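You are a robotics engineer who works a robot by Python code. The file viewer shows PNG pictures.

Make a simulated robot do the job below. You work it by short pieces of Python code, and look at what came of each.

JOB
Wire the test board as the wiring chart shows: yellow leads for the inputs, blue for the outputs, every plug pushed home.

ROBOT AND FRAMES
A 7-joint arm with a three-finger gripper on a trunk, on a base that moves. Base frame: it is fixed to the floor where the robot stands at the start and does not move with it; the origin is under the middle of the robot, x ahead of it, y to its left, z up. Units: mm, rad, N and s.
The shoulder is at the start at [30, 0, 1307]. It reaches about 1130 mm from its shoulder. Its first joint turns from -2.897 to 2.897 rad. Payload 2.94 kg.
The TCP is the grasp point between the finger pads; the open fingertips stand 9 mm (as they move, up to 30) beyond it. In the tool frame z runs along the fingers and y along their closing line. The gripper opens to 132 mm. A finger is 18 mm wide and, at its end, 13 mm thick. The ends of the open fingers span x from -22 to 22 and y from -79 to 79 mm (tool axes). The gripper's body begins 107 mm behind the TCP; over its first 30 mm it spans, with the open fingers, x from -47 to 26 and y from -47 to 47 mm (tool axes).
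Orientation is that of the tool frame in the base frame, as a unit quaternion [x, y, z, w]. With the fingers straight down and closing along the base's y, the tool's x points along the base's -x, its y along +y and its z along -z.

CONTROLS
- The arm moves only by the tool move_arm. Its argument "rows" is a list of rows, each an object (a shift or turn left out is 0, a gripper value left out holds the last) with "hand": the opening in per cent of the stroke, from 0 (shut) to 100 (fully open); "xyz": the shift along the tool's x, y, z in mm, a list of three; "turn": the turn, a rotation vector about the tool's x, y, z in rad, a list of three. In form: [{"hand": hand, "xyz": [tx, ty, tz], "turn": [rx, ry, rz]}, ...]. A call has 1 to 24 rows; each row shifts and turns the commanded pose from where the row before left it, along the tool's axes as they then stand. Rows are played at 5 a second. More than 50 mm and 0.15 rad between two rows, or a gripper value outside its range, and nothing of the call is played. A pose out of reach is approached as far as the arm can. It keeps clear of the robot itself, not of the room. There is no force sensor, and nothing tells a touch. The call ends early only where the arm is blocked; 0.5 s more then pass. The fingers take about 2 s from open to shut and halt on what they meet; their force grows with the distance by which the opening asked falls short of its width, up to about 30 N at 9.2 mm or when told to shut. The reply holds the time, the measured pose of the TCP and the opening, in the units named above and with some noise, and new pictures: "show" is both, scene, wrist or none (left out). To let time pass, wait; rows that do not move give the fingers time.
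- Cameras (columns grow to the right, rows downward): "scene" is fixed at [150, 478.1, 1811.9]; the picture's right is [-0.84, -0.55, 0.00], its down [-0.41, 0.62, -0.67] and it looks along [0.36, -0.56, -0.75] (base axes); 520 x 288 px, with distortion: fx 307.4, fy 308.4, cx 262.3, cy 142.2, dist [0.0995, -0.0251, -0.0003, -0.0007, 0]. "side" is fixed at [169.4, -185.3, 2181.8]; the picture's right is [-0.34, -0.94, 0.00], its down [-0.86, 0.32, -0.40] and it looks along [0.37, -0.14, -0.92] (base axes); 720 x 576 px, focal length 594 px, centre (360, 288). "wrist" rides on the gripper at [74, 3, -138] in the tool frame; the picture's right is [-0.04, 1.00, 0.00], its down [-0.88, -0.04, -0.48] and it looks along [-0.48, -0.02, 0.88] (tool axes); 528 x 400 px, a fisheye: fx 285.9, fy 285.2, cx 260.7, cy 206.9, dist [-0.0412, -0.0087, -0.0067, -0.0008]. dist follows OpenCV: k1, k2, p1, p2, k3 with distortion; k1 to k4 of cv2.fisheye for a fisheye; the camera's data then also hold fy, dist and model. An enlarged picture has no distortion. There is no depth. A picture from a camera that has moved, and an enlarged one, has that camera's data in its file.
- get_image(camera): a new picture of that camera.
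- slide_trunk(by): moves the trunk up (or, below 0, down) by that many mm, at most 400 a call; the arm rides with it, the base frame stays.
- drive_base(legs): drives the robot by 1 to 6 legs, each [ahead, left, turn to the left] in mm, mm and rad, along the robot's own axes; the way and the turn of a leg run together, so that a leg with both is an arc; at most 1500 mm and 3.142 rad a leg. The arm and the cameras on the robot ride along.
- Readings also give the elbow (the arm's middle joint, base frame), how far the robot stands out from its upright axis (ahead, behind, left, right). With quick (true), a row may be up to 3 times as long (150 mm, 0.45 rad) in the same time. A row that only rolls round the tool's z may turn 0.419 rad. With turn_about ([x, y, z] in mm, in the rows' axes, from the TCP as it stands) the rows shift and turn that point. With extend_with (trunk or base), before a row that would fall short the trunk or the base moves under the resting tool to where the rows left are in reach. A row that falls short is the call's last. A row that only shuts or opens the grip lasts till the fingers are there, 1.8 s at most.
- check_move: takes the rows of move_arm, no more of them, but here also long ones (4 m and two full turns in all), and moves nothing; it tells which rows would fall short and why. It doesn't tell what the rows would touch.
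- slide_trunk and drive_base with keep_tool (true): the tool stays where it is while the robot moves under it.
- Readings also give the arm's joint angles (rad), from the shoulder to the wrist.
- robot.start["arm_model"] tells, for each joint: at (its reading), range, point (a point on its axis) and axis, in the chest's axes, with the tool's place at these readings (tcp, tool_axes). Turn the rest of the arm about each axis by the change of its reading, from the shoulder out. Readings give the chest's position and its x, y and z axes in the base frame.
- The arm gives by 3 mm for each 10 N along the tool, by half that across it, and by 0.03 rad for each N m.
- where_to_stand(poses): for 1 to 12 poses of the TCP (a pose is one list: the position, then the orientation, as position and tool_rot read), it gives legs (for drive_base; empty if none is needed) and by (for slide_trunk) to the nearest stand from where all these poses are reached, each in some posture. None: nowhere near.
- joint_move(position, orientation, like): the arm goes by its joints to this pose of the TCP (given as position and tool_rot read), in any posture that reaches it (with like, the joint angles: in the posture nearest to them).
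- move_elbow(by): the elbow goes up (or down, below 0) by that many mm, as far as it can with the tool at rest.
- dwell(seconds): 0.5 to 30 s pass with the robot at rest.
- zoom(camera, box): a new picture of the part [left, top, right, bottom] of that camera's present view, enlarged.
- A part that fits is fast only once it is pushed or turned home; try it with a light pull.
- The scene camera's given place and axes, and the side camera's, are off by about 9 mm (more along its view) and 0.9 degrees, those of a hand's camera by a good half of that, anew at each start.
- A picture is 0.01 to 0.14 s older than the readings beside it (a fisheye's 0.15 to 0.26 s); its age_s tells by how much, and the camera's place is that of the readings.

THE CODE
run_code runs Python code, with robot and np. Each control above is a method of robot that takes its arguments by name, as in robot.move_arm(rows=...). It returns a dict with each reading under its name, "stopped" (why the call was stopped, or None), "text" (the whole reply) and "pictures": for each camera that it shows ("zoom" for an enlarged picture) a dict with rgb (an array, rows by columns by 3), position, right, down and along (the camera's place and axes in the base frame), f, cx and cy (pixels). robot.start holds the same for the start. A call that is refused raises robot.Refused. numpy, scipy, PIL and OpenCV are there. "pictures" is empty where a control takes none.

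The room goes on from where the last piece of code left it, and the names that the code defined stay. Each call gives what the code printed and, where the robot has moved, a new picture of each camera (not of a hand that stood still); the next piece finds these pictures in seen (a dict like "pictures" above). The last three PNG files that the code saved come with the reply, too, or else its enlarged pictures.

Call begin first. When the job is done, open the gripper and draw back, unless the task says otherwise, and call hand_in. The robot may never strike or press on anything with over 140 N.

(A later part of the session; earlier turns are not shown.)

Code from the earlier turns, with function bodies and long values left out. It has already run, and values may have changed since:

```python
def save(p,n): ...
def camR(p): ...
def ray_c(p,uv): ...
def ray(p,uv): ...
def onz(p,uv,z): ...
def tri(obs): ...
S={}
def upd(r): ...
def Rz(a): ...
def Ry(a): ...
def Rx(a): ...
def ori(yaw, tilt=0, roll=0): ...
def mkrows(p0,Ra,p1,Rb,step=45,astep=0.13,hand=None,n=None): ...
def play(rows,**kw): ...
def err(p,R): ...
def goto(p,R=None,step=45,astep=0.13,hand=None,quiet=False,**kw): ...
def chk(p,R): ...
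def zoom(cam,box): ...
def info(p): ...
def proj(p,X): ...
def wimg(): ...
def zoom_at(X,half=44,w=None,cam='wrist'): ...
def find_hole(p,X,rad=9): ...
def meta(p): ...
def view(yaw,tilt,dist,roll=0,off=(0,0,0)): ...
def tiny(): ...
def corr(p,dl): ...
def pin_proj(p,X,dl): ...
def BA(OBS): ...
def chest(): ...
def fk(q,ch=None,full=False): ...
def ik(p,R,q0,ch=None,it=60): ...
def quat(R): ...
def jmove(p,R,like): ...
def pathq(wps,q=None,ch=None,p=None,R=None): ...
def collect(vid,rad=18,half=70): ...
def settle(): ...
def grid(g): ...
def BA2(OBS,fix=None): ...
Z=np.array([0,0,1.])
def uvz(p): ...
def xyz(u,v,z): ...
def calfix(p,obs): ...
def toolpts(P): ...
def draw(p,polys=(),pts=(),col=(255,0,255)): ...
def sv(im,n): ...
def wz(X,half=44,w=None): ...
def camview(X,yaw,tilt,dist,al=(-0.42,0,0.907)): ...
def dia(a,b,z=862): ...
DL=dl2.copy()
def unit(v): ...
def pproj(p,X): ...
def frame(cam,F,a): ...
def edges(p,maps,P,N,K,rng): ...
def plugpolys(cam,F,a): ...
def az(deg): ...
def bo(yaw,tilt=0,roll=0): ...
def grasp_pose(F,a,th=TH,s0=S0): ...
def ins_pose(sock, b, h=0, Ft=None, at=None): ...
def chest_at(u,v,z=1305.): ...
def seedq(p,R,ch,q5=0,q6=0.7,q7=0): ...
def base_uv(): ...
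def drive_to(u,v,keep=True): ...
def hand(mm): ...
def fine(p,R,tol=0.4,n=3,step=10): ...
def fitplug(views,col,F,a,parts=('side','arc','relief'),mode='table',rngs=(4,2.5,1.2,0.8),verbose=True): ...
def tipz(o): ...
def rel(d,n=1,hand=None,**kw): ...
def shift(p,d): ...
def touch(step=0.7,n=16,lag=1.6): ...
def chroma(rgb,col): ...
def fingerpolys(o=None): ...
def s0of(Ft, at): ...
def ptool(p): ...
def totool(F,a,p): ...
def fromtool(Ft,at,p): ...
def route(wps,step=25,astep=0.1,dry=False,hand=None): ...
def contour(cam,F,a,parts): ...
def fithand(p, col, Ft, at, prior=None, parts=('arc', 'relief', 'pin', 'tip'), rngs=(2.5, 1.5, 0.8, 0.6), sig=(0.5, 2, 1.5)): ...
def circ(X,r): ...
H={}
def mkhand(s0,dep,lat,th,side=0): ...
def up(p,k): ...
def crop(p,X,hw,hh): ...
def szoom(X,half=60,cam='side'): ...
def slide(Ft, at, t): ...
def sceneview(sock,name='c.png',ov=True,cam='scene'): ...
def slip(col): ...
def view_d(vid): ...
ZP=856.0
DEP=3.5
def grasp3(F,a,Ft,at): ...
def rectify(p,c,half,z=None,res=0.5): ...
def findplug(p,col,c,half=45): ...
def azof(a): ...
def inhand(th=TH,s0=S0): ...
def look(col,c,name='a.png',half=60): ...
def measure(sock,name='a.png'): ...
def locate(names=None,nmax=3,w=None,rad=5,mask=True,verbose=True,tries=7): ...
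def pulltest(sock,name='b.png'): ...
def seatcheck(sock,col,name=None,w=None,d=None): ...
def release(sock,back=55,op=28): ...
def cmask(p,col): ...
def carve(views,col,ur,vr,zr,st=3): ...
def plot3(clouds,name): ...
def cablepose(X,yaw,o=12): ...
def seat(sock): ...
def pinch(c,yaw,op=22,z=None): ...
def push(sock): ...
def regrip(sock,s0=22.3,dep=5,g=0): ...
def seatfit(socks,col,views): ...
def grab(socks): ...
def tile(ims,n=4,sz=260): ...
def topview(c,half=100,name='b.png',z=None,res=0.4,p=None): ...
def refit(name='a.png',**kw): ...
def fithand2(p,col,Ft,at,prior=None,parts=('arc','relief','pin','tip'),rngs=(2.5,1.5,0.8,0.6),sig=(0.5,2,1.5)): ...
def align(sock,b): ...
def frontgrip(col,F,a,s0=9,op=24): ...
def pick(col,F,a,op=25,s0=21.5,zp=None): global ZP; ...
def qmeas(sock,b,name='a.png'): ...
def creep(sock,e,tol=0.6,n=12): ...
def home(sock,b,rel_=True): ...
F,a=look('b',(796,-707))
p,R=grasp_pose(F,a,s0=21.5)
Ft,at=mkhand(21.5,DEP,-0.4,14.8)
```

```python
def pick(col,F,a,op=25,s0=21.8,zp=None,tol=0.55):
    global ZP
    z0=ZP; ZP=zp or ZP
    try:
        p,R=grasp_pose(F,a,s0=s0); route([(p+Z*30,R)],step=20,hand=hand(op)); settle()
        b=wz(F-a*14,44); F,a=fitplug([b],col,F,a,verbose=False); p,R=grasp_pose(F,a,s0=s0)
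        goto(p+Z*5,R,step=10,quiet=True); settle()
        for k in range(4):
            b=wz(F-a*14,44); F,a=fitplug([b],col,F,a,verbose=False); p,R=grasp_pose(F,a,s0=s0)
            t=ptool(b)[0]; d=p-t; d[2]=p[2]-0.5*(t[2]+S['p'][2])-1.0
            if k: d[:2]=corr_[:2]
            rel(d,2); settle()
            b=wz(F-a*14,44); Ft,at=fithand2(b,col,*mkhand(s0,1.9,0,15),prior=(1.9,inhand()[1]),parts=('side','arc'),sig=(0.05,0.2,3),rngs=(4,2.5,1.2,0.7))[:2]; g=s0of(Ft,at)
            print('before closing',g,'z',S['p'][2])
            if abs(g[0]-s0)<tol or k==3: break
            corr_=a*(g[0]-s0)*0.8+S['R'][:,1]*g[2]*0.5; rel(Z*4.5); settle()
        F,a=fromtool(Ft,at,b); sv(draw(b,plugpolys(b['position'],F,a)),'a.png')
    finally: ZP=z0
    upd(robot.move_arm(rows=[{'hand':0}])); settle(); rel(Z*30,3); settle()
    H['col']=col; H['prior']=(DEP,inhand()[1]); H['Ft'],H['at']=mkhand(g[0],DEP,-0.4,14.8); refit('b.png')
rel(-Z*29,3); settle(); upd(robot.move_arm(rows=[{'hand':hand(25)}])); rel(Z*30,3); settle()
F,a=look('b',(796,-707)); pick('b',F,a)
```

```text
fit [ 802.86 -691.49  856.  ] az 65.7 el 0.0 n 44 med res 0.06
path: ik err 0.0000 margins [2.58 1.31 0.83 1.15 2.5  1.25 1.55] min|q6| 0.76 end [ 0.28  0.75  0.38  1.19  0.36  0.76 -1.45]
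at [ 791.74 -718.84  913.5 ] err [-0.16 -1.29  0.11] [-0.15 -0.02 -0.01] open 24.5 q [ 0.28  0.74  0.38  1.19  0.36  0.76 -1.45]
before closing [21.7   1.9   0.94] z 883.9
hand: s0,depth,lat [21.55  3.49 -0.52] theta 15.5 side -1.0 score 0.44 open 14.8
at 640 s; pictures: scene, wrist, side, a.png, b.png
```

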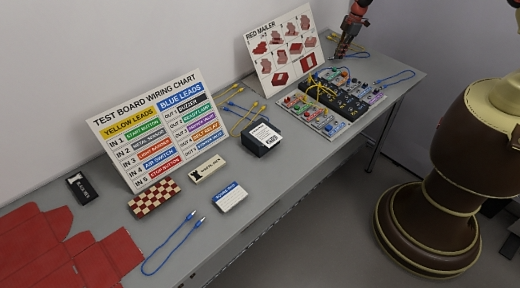

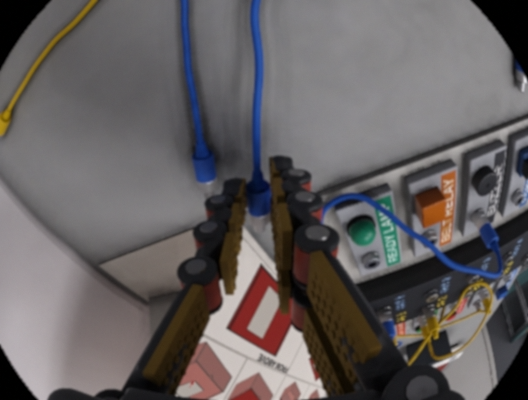

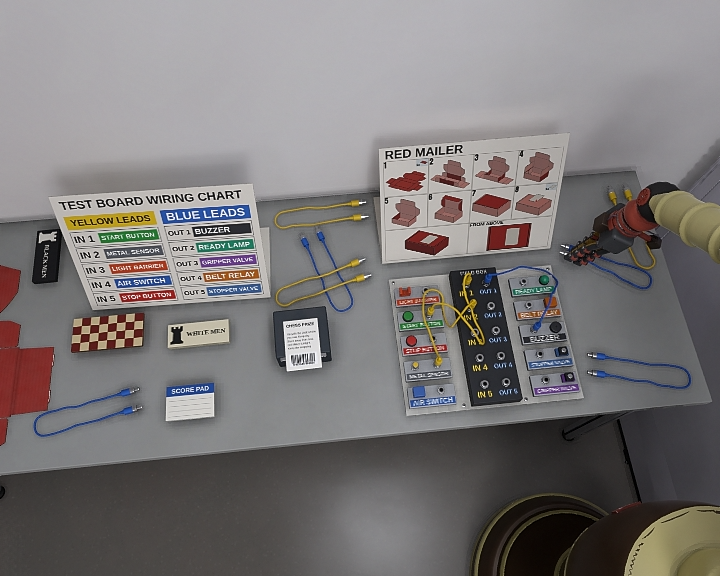

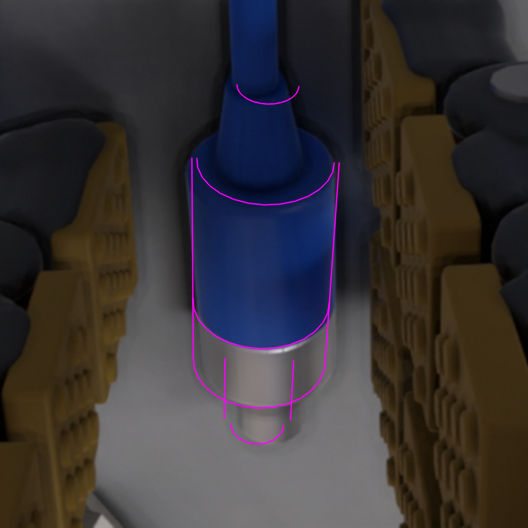

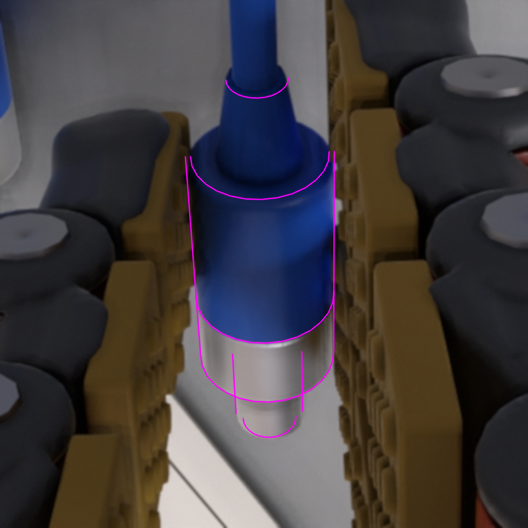

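```python
p1,R1=ins_pose('ready',85,45,H['Ft'],H['at'])
wps=[(xyz(775,-725,975),bo(55,10)),(xyz(760,-720,985),bo(0,0)),(xyz(755,-700,985),bo(-60,-20)),(xyz(745,-660,985),bo(-92,-55)),(p1,R1)]
route(wps,dry=True); route(wps); settle(); refit('b.png')
save(szoom(xyz(720,-680,880),150,cam='side'),'c.png')
```

```text
path: ik err 0.0000 margins [2.43 1.14 0.69 1.08 1.51 0.61 1.71] min|q6| 0.77 end [0.41 0.92 0.42 1.22 1.35 1.4  0.57]
path: ik err 0.0000 margins [2.43 1.14 0.69 1.08 1.51 0.61 1.71] min|q6| 0.77 end [0.41 0.92 0.42 1.22 1.35 1.4  0.57]
at [ 741.26 -610.92  954.8 ] err [-1.47  1.28 -0.88] [ 0.01  0.15 -0.04] open 14.8 q [0.41 0.9  0.44 1.21 1.35 1.4  0.57]
hand: s0,depth,lat [21.52  3.5  -0.38] theta 14.9 side 0.2 score 0.35 open 14.8
at 649 s; pictures: scene, wrist, side, b.png, c.png
```

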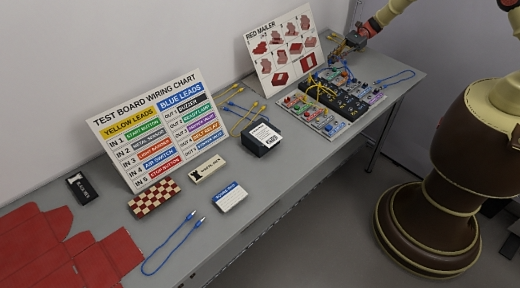

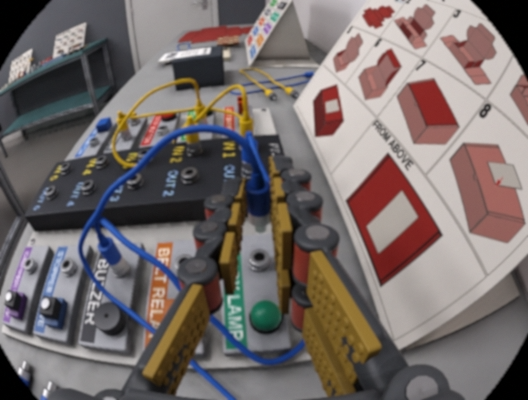

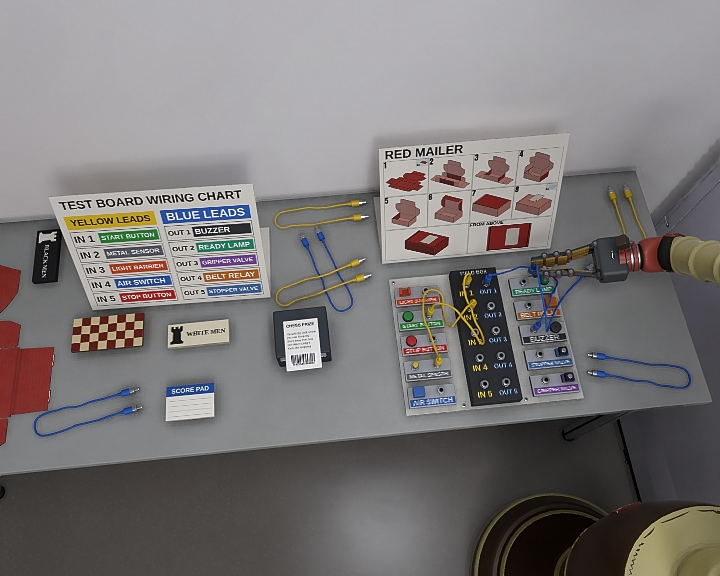

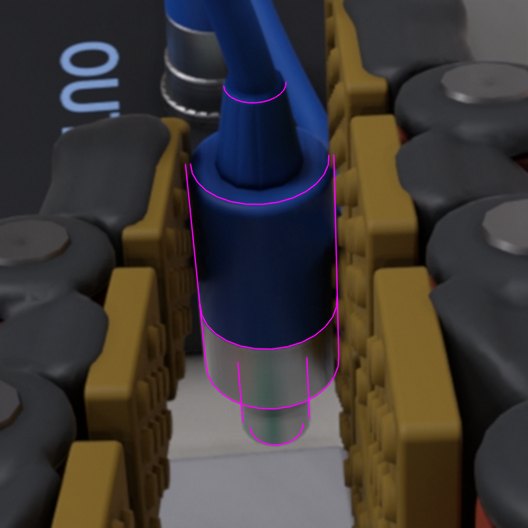

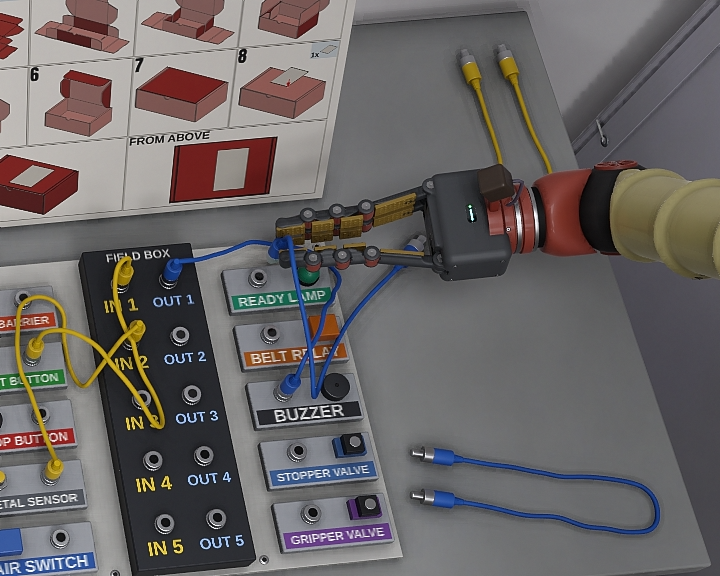

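```python
e=align('ready',85)
if H['ok']: print(home('ready',85))
save(szoom(xyz(700,-640,880),130,cam='side'),'b.png')
```

```text
tip-socket [ 0.22 -0.82  9.46] axis [ 0.    0.01 -1.  ] corr [-0.66 -0.55 -0.53] ['ready', 'stopper', 'out2', 0.17] slip -0.05 open 14.8
  tip-socket [-0.01 -0.37  2.97] axis [ 0.  0. -1.] corr [-1.51 -0.86 -0.69] ['belt', 'stopper', 'out2', 0.16] slip -0.03 open 14.8
  tip-socket [0.09 1.05 0.19] axis [ 0.  0. -1.] corr [-0.87 -1.19 -0.82] ['belt', 'stopper', 'out2', 0.14] slip -0.03 open 14.8
  tip-socket [-0.41  0.02  1.54] axis [-0.    0.01 -1.  ] corr [-0.42 -1.58 -1.14] ['belt', 'stopper', 'out2', 0.09] slip -0.05 open 14.8
centred
cmd -3.5 depth -1.65 fwd 0.11 side 0.16 tilt 0.37 slip -0.07 open 14.8 ['belt', 'stopper', 'out2', 0.04]
NOT ENTERED
False
at 655 s; pictures: scene, wrist, side, a.png, b.png
```

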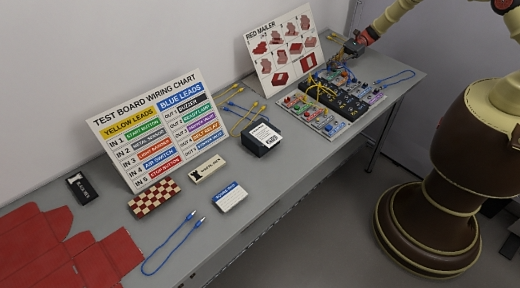

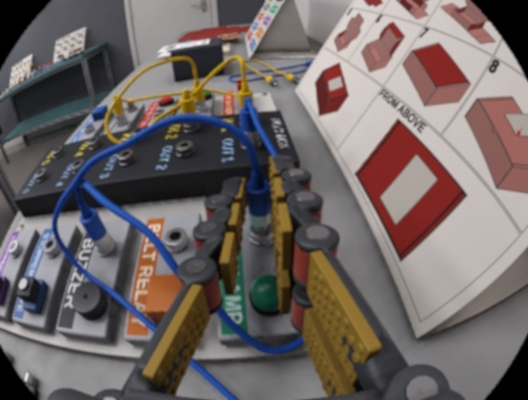

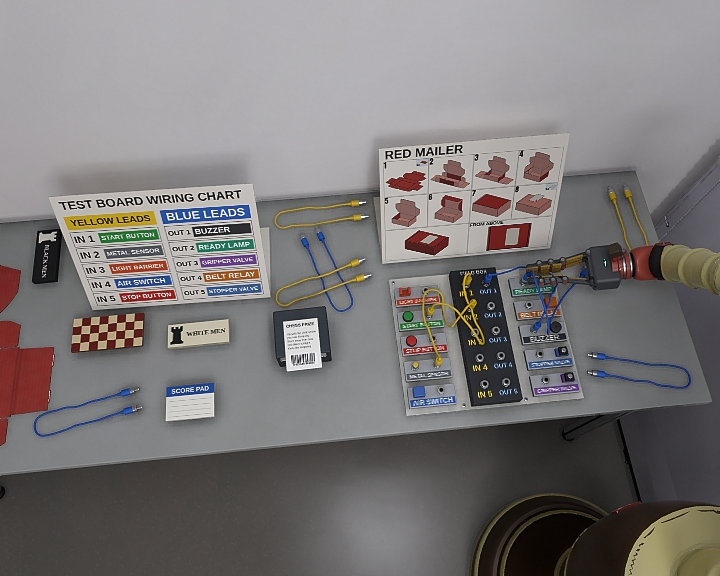

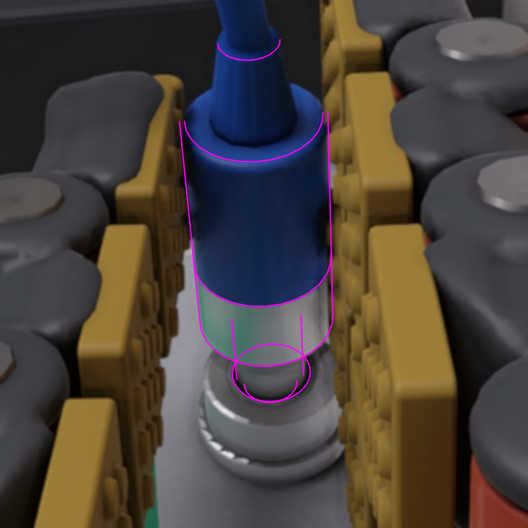

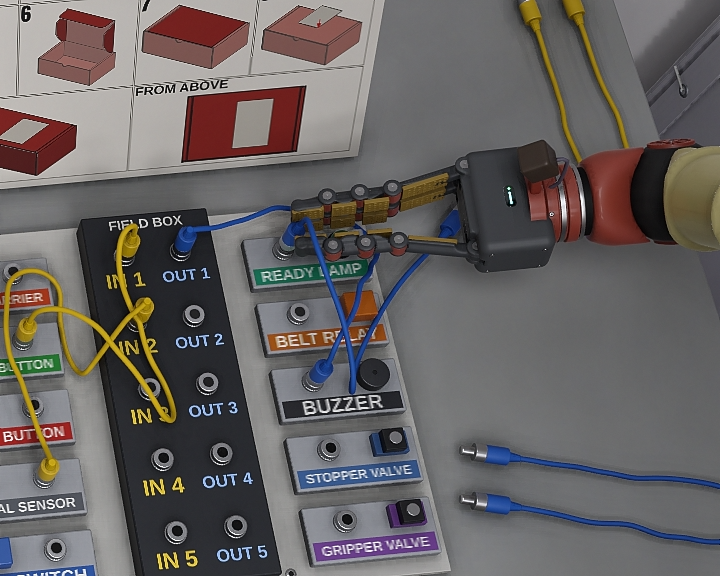

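```python
def home(sock,b,rel_=True):
    if not H.get('ok',True): print('not centred'); return False
    H['cmd']=H['e'][2]; f=az(b)
    def step(dz,lat=0):
        rel(-Z*dz+lat,1 if dz<4.5 else 2); settle(); H['cmd']-=dz; return qmeas(sock,b)
    e,dep=step(H['cmd']+3.5)
    if dep>-2.0: e,dep=step(2.5)
    if dep>-2.0: print('NOT ENTERED'); return False
    e,dep=step(H['cmd']+11,-e*[1,1,0]*0.3)
    e,dep=step(5,-f*(0.3+0.5*max(e@f,0)))
    while dep>-10.15 and H['cmd']>-20 and S['o']>13: e,dep=step(2.2,-f*0.6*max(e@f,0))
    if dep>-9.9 or S['o']<13: print('NOT HOME'); return False
    if rel_: rel(Z*max(0,-H['cmd']-12.5),2); release(sock)
    return True
H['e']=np.array([0,0,-1.7]); print(home('ready',85))
save(szoom(xyz(700,-640,880),130,cam='side'),'b.png')
```

```text
cmd -3.5 depth -2.76 fwd 0.24 side 0.20 tilt 0.22 slip -0.07 open 14.8 ['belt', 'stopper', 'out2', 0.09]
cmd -11.0 depth -6.73 fwd 0.12 side 0.11 tilt 0.54 slip -0.07 open 14.8 ['belt', 'stopper', 'out2', 0.17]
cmd -16.0 depth -10.97 fwd 0.50 side -0.07 tilt 0.85 slip -0.10 open 14.8 ['belt', 'stopper', 'out2', 0.12]
ready collar gap -0.45 ['stopper', 'out2', 'in4', 0.14]
True
at 663 s; pictures: scene, wrist, side, a.png, c.png, b.png
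```

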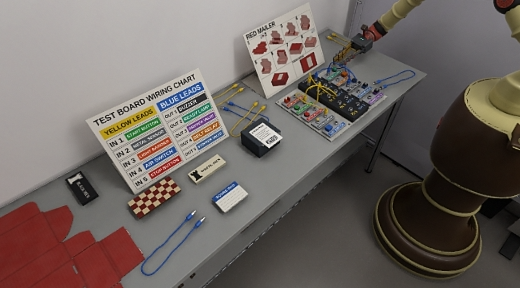

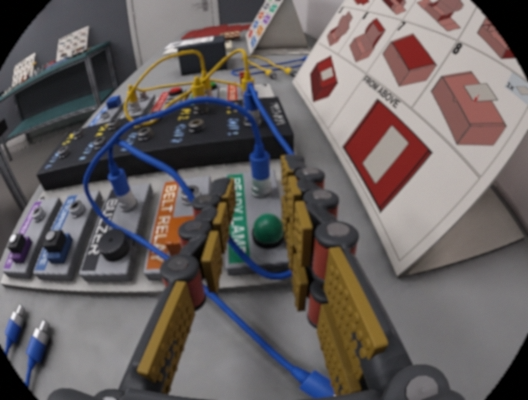

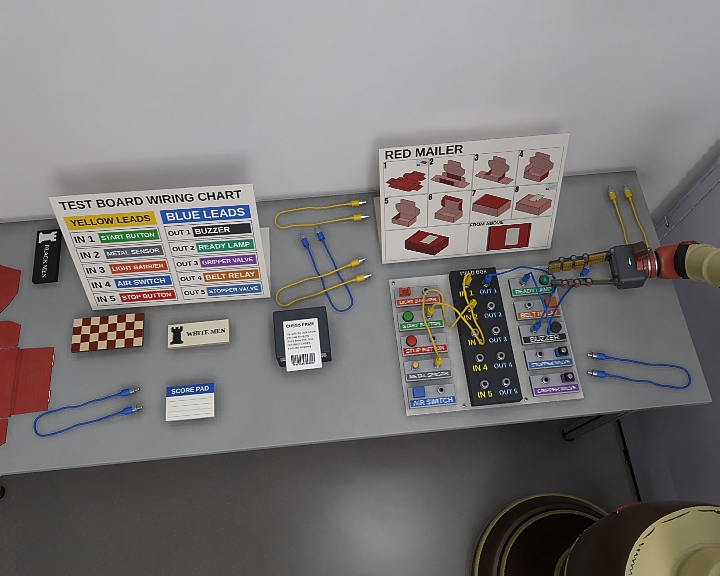

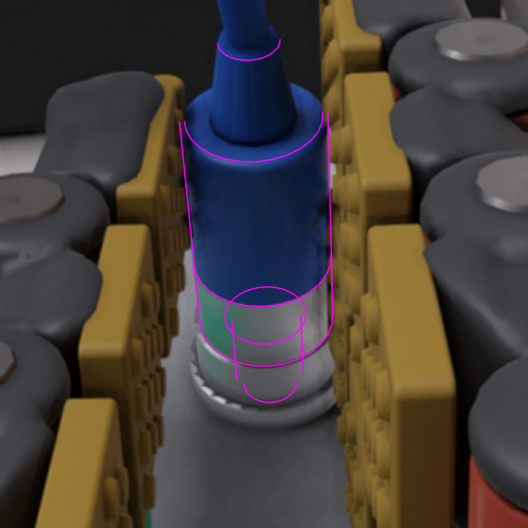

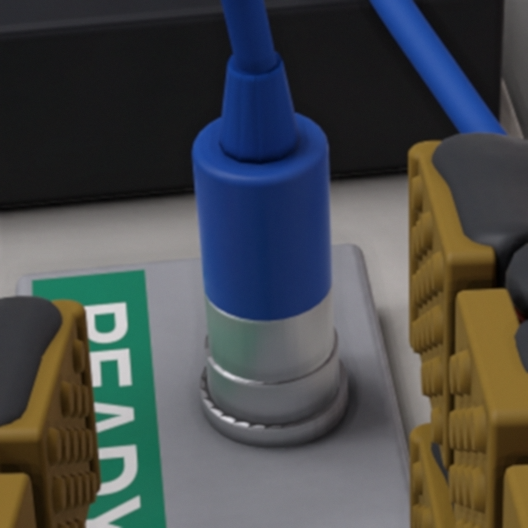

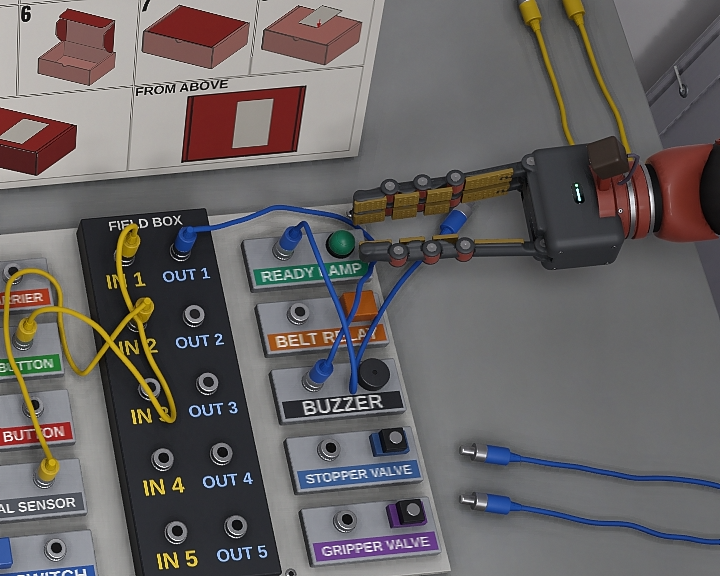

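```python
route([(S['p']+Z*70-az(85)*30,S['R']),(xyz(735,-720,1080),bo(-80,-40)),(xyz(700,-700,1160),bo(-42,0))])
drive_to(30,-400); settle()
route([(xyz(755,-720,990),bo(-42,0))],hand=hand(25)); settle()
topview((730,-690),110,'b.png')
F,a=look('b',(760,-722)); print(uvz(F),azof(a))
```

```text
path: ik err 0.0000 margins [2.33 1.12 0.71 1.14 1.59 0.52 2.07] min|q6| 1.13 end [0.16 0.38 0.27 1.36 0.   1.13 0.81]
at [ 699.03 -698.53 1162.8 ] err [ 0.97 -1.47 -2.8 ] [-0.01 -0.26  0.18] open 27.7 q [0.16 0.37 0.27 1.36 0.   1.14 0.81]
base [  29.53 -406.66] tool [ 701.7  -707.45 1161.9 ] [0.69 0.54 0.22 1.15 0.   1.23 0.28]
path: ik err 0.0000 margins [2.18 1.25 0.68 0.97 2.86 0.81 2.7 ] min|q6| 1.05 end [0.67 0.81 0.26 1.01 0.   1.05 0.3 ]
at [ 757.05 -719.56  990.5 ] err [-2.05 -0.44 -0.5 ] [ 0.09 -0.31 -0.39] open 24.8 q [ 0.67  0.79  0.27  1.02 -0.    1.05  0.3 ]
fit [ 771.79 -756.64  856.  ] az -47.0 el 0.0 n 44 med res 0.03
[ 771.79 -756.64  856.  ] -46.99788102518767
at 679 s; pictures: scene, wrist, side, b.png, a.png
```

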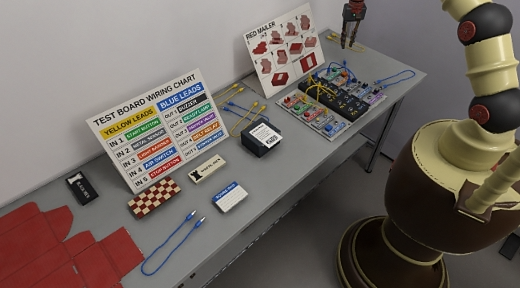

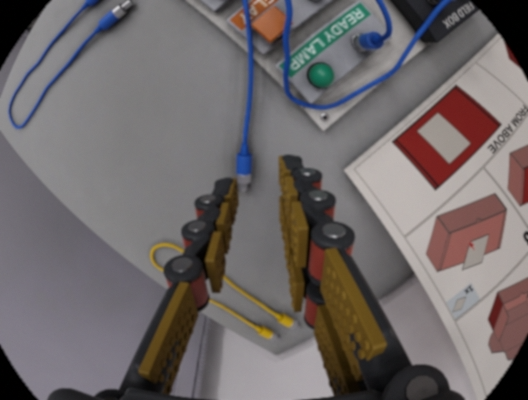

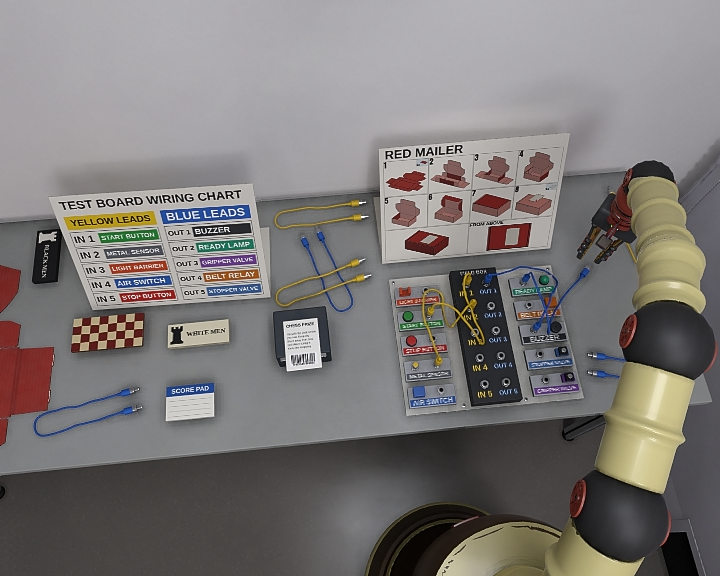

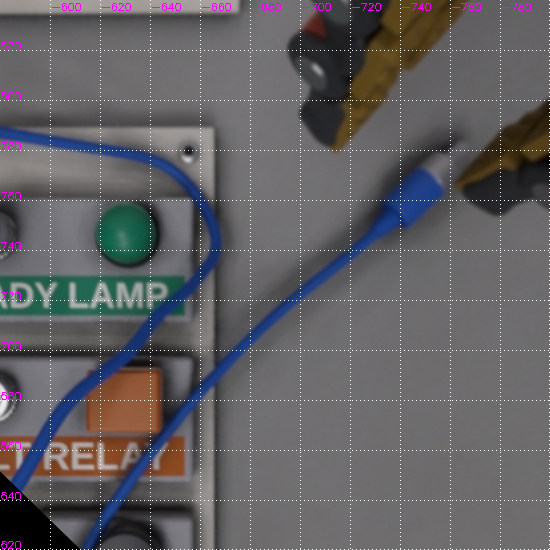

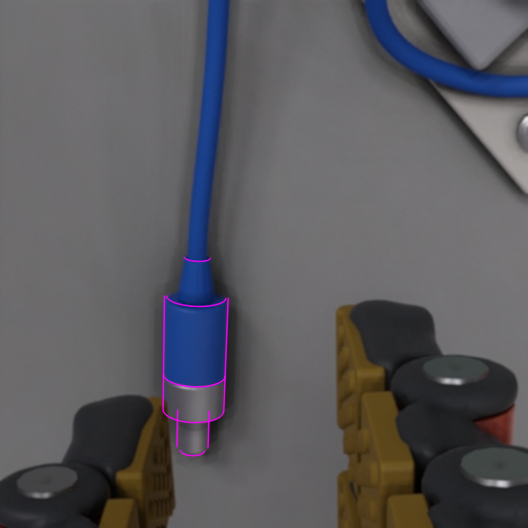

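```python
pick('b',F,a)
p1,R1=ins_pose('out2',8,50,H['Ft'],H['at'])
wps=[(S['p']+Z*70,S['R']),(xyz(730,-680,1040),bo(-70,-10)),(xyz(710,-600,1060),bo(-110,-35)),(xyz(680,-530,1040),bo(-150,-60)),(p1+Z*25,R1),(p1,R1)]
Q=route(wps+[(p1-Z*50,R1)],dry=True)
```

```text
path: ik err 0.0001 margins [2.2  1.29 0.78 1.04 2.68 1.11 2.45] min|q6| 0.58 end [ 0.66  0.71  0.44  1.18 -0.19  0.58  0.55]
at [ 746.2 -735.4  912.6] err [3.52 0.22 1.01] [-0.03  0.53  0.17] open 24.8 q [ 0.66  0.69  0.45  1.2  -0.18  0.56  0.55]
before closing [21.32  1.91  0.04] z 883.3
hand: s0,depth,lat [21.8  3.5 -0.3] theta 15.4 side 1.0 score 0.48 open 14.7
path: ik err 0.0001 margins [2.06 1.31 0.51 0.77 0.24 0.76 1.96] min|q6| 0.63 end [0.6  0.28 1.15 1.65 2.63 1.25 0.05]
at 687 s; pictures: scene, wrist, side, a.png, b.png
```

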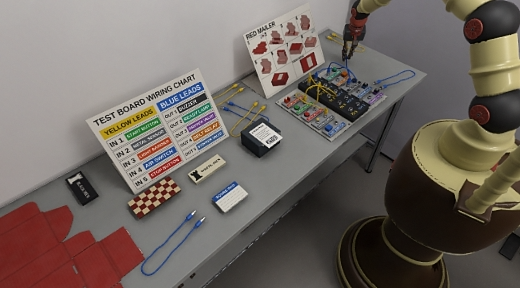

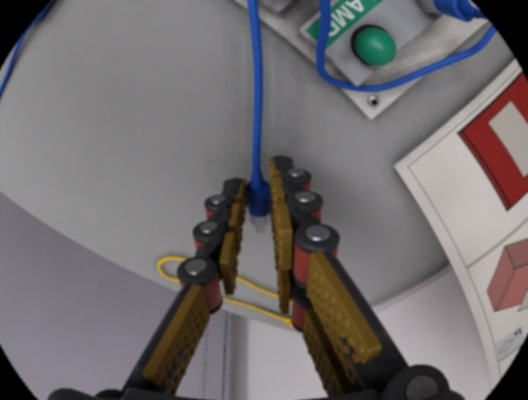

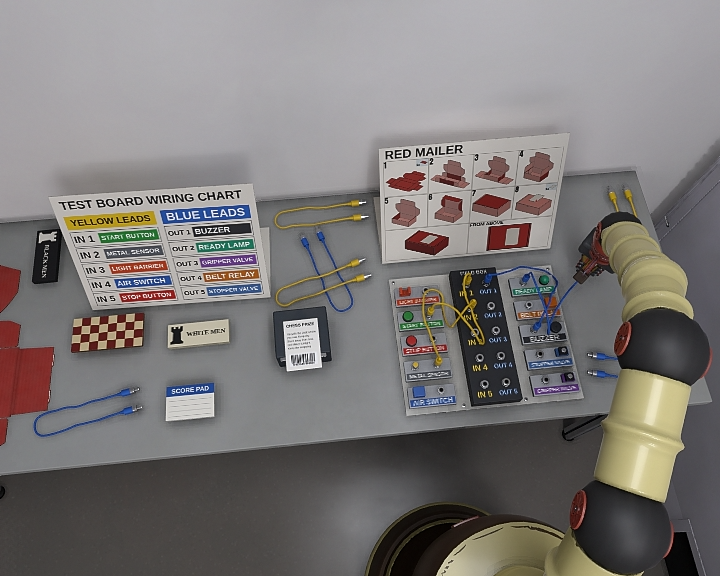

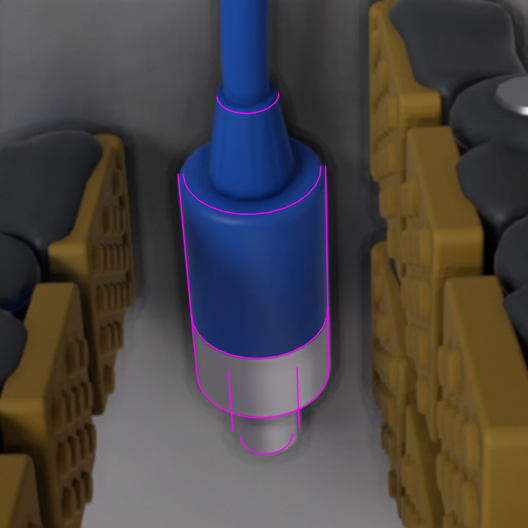

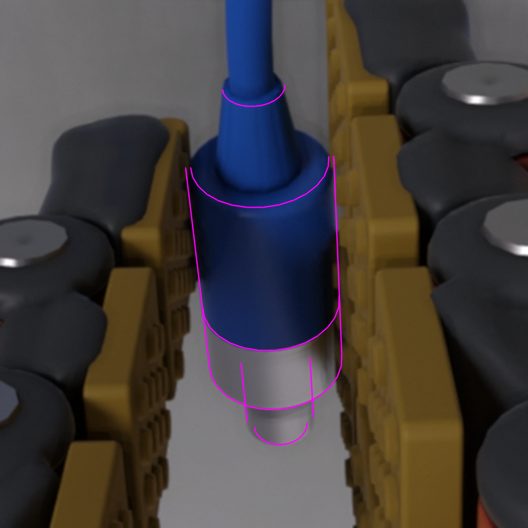

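```python
p1,R1=ins_pose('out2',12,60,H['Ft'],H['at'])
wps=[(S['p']+Z*70,S['R']),(xyz(730,-680,1040),bo(-70,-10)),(xyz(710,-600,1060),bo(-110,-35)),(xyz(680,-530,1040),bo(-150,-60)),(p1+Z*15,R1),(p1,R1)]
route(wps); settle(); refit('b.png')
save(szoom(xyz(660,-540,900),140,cam='side'),'c.png'); save(szoom(xyz(660,-540,920),140,cam='scene'),'a.png')
```

```text
path: ik err 0.0001 margins [2.06 1.31 0.6  0.79 0.38 0.77 1.96] min|q6| 0.63 end [0.65 0.17 1.06 1.75 2.49 1.18 0.12]
at [ 657.9 -494.9  987.5] err [-0.31  0.63 -0.32] [-0.21 -0.18  0.1 ] open 14.7 q [0.65 0.15 1.07 1.75 2.49 1.17 0.13]
hand: s0,depth,lat [21.18  3.51 -0.22] theta 12.1 side 1.3 score 1.03 open 14.7
at 695 s; pictures: scene, wrist, side, b.png, c.png, a.png
```

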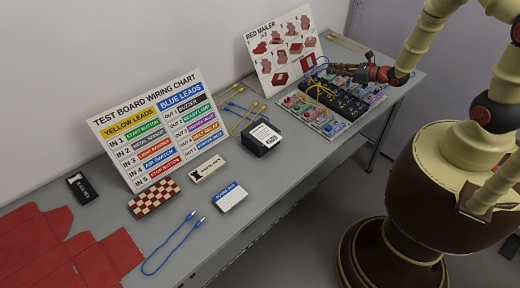

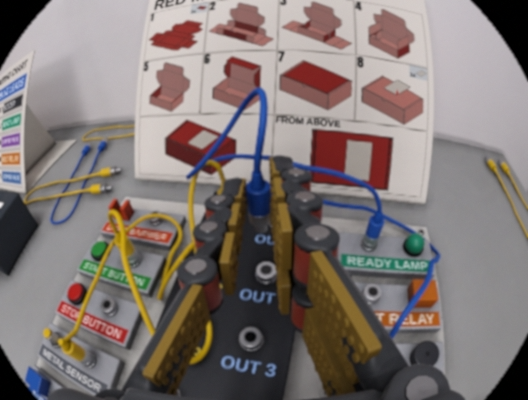

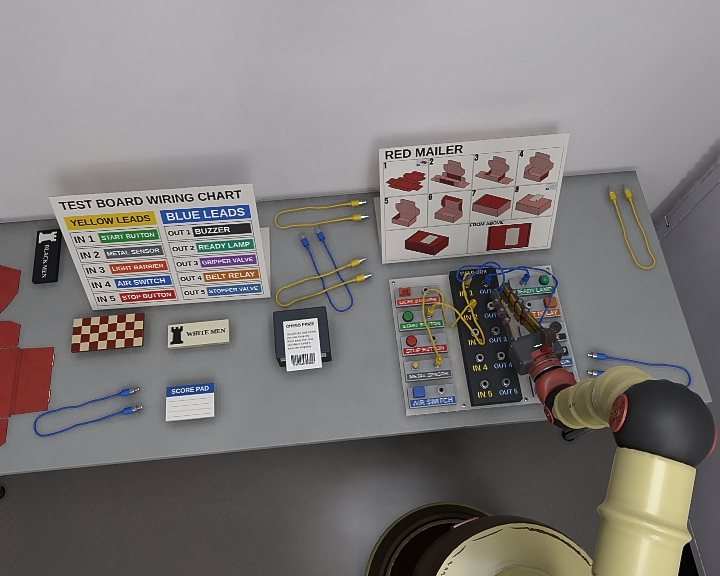

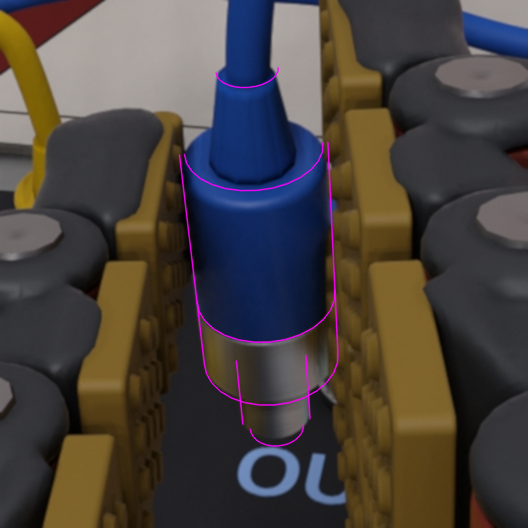

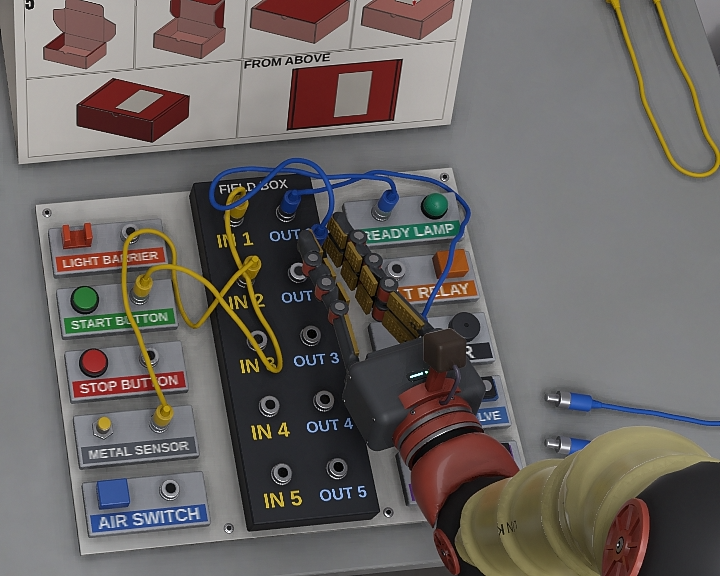

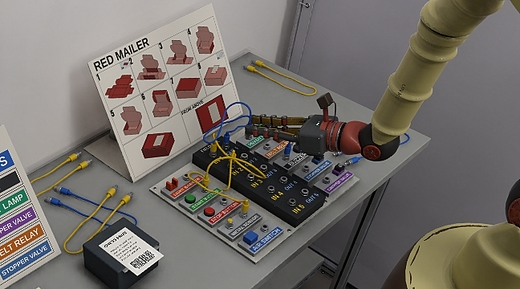

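```python
Ft0,at0=mkhand(21.8,3.5,-0.3,15.2,1.0)
p1,R1=ins_pose('out2',12,30,Ft0,at0); goto(p1,R1,step=10,quiet=True); settle()
H['Ft'],H['at']=Ft0,at0
refit('a.png'); refit('b.png')
w=corr(wimg(),DL); F,a=fromtool(Ft0,at0,w); b=wz(F-a*14,44,w); F,a=fromtool(Ft0,at0,b); sv(draw(b,plugpolys(b['position'],F,a)),'c.png')
```

```text
hand: s0,depth,lat [21.36  3.5  -0.38] theta 14.4 side 0.4 score 0.92 open 14.7
hand: s0,depth,lat [21.46  3.5  -0.32] theta 14.5 side 0.5 score 0.85 open 14.7
at 697 s; pictures: scene, wrist, side, a.png, b.png, c.png
```

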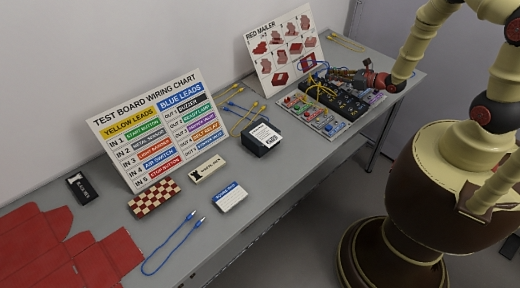

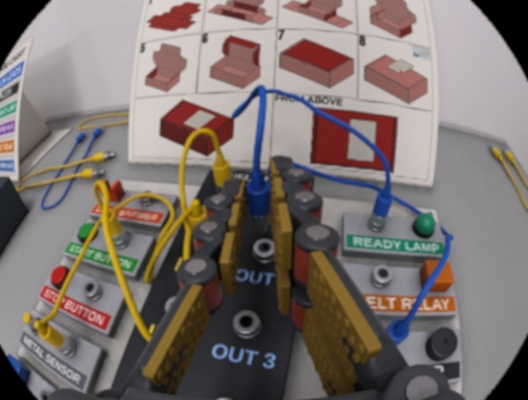

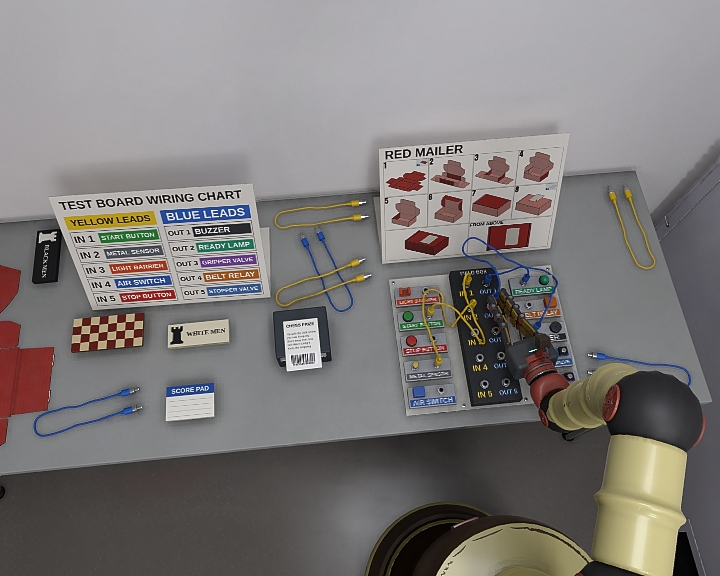

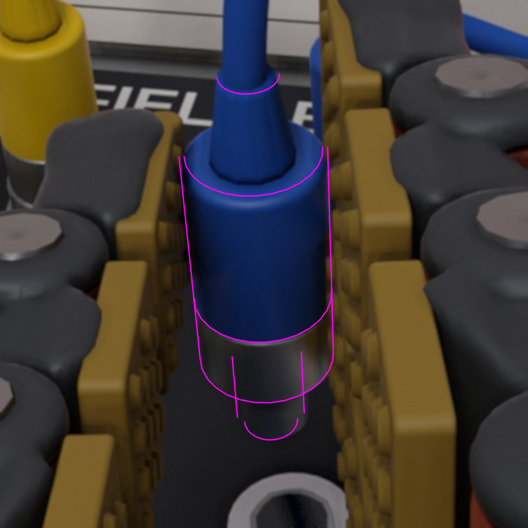

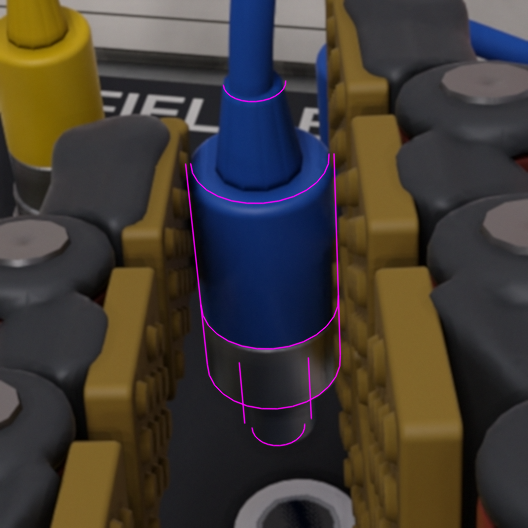

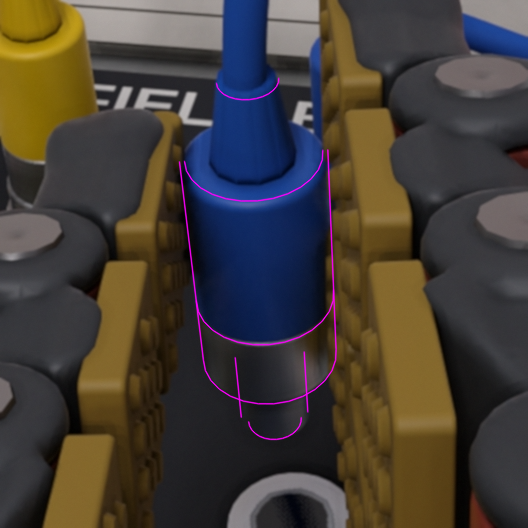

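```python
e=align('out2',12)
if H['ok']: print(home('out2',12))
save(szoom(xyz(700,-540,880),150,cam='side'),'b.png')
```

```text
tip-socket [0.43 1.96 9.03] axis [-0.  0. -1.] corr [-1.88  0.44 -0.39] ['out3', 'belt', 'stop', 0.2] slip -0.02 open 14.7
  tip-socket [ 0.12 -0.12  3.34] axis [-0.  0. -1.] corr [-0.69  0.79  0.76] ['out3', 'belt', 'stop', 0.05] slip -0.02 open 14.7
  tip-socket [ 0.71 -0.59  0.31] axis [-0.  0. -1.] corr [-0.18 -0.9  -0.83] ['out3', 'belt', 'stop', 0.13] slip -0.02 open 14.7
  tip-socket [-0.06  0.12  1.69] axis [-0.  0. -1.] corr [-0.85 -0.41 -0.02] ['out3', 'belt', 'stop', 0.1] slip -0.02 open 14.7
centred
cmd -3.5 depth -2.51 fwd -0.29 side 0.47 tilt 0.21 slip -0.02 open 14.7 ['out3', 'belt', 'stop', 0.03]
cmd -11.0 depth -6.36 fwd 0.12 side 0.14 tilt 0.77 slip 0.05 open 14.7 ['out3', 'belt', 'stop', 0.04]
cmd -16.0 depth -10.69 fwd 0.20 side 0.06 tilt 0.81 slip 0.03 open 14.7 ['out3', 'belt', 'stop', 0.08]
out2 collar gap -0.30 ['in4', 'belt', 'air', 0.11]
True
at 709 s; pictures: scene, wrist, side, a.png, c.png, b.png
```

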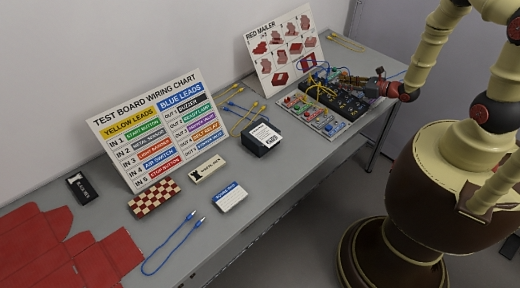

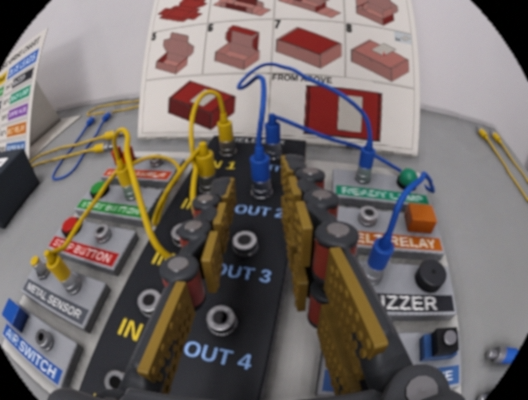

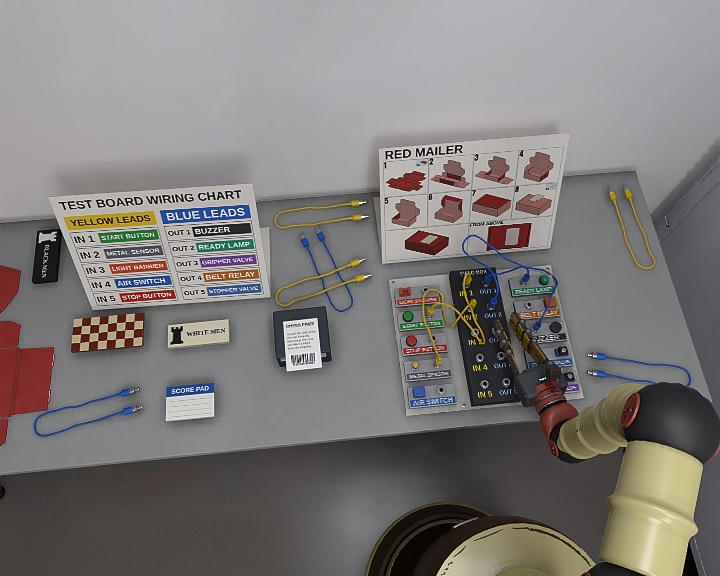

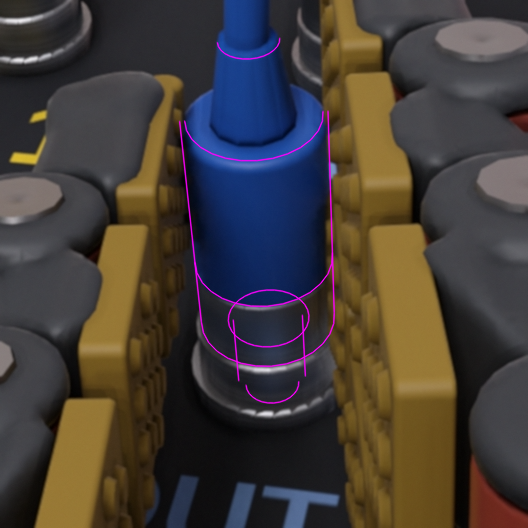

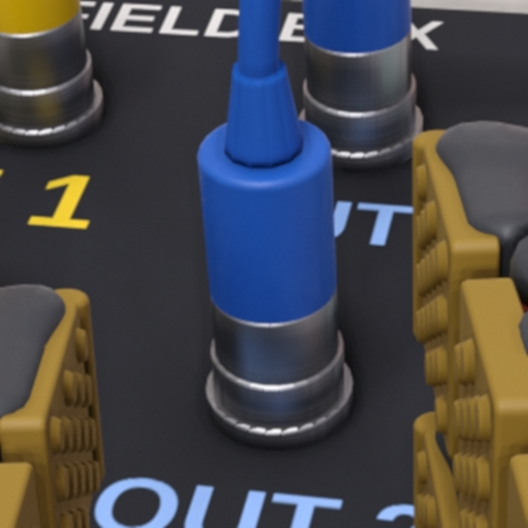

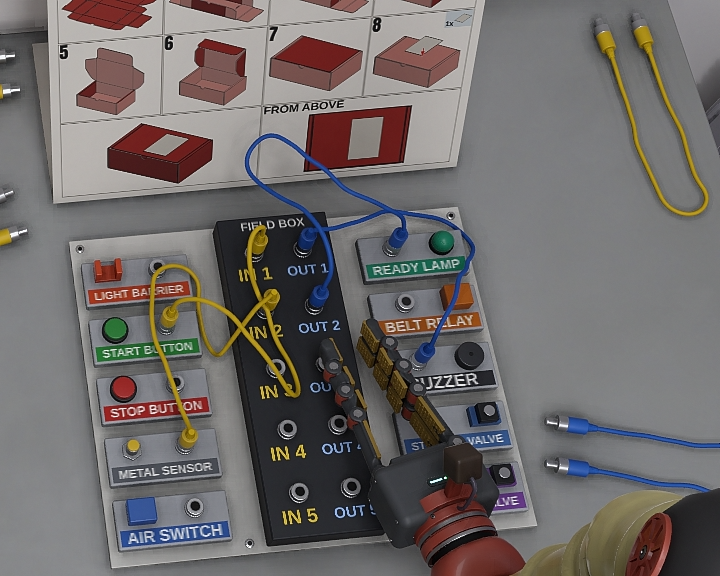

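```python
route([(S['p']+Z*100-az(12)*20,S['R']),(xyz(600,-480,1120),bo(-140,-50)),(xyz(620,-400,1170),bo(-90,0))])
drive_to(30,-170); settle()
route([(xyz(790,-150,1060),bo(-90,0))],hand=hand(25)); settle()
topview((810,-110),150,'b.png',res=0.5)
save(szoom(xyz(690,-370,900),110,cam='side'),'c.png'); save(szoom(xyz(690,-370,920),110,cam='scene'),'a.png')
```

```text
path: ik err 0.0001 margins [2.06 1.39 0.52 0.57 0.45 0.73 1.43] min|q6| 0.77 end [0.24 0.22 0.2  1.68 0.   1.05 1.58]
at [ 619.12 -402.28 1169.7 ] err [0.88 2.28 0.3 ] [-0.07  0.09 -0.21] open 27.7 q [0.24 0.2  0.21 1.68 0.   1.05 1.57]
base [  34.2  -174.54] tool [ 620.89 -401.52 1167.7 ] [0.65 0.31 0.2  1.53 0.   1.1  1.16]
path: ik err 0.0000 margins [2.27 1.36 0.62 1.05 2.86 0.92 1.41] min|q6| 1.05 end [0.22 0.7  0.17 1.19 0.   1.08 1.59]
at [ 791.75 -149.49 1059.9 ] err [-1.75 -0.51  0.1 ] [0.04 0.32 0.04] open 24.7 q [0.22 0.68 0.19 1.2  0.   1.07 1.59]
at 725 s; pictures: scene, wrist, side, b.png, c.png, a.png
```

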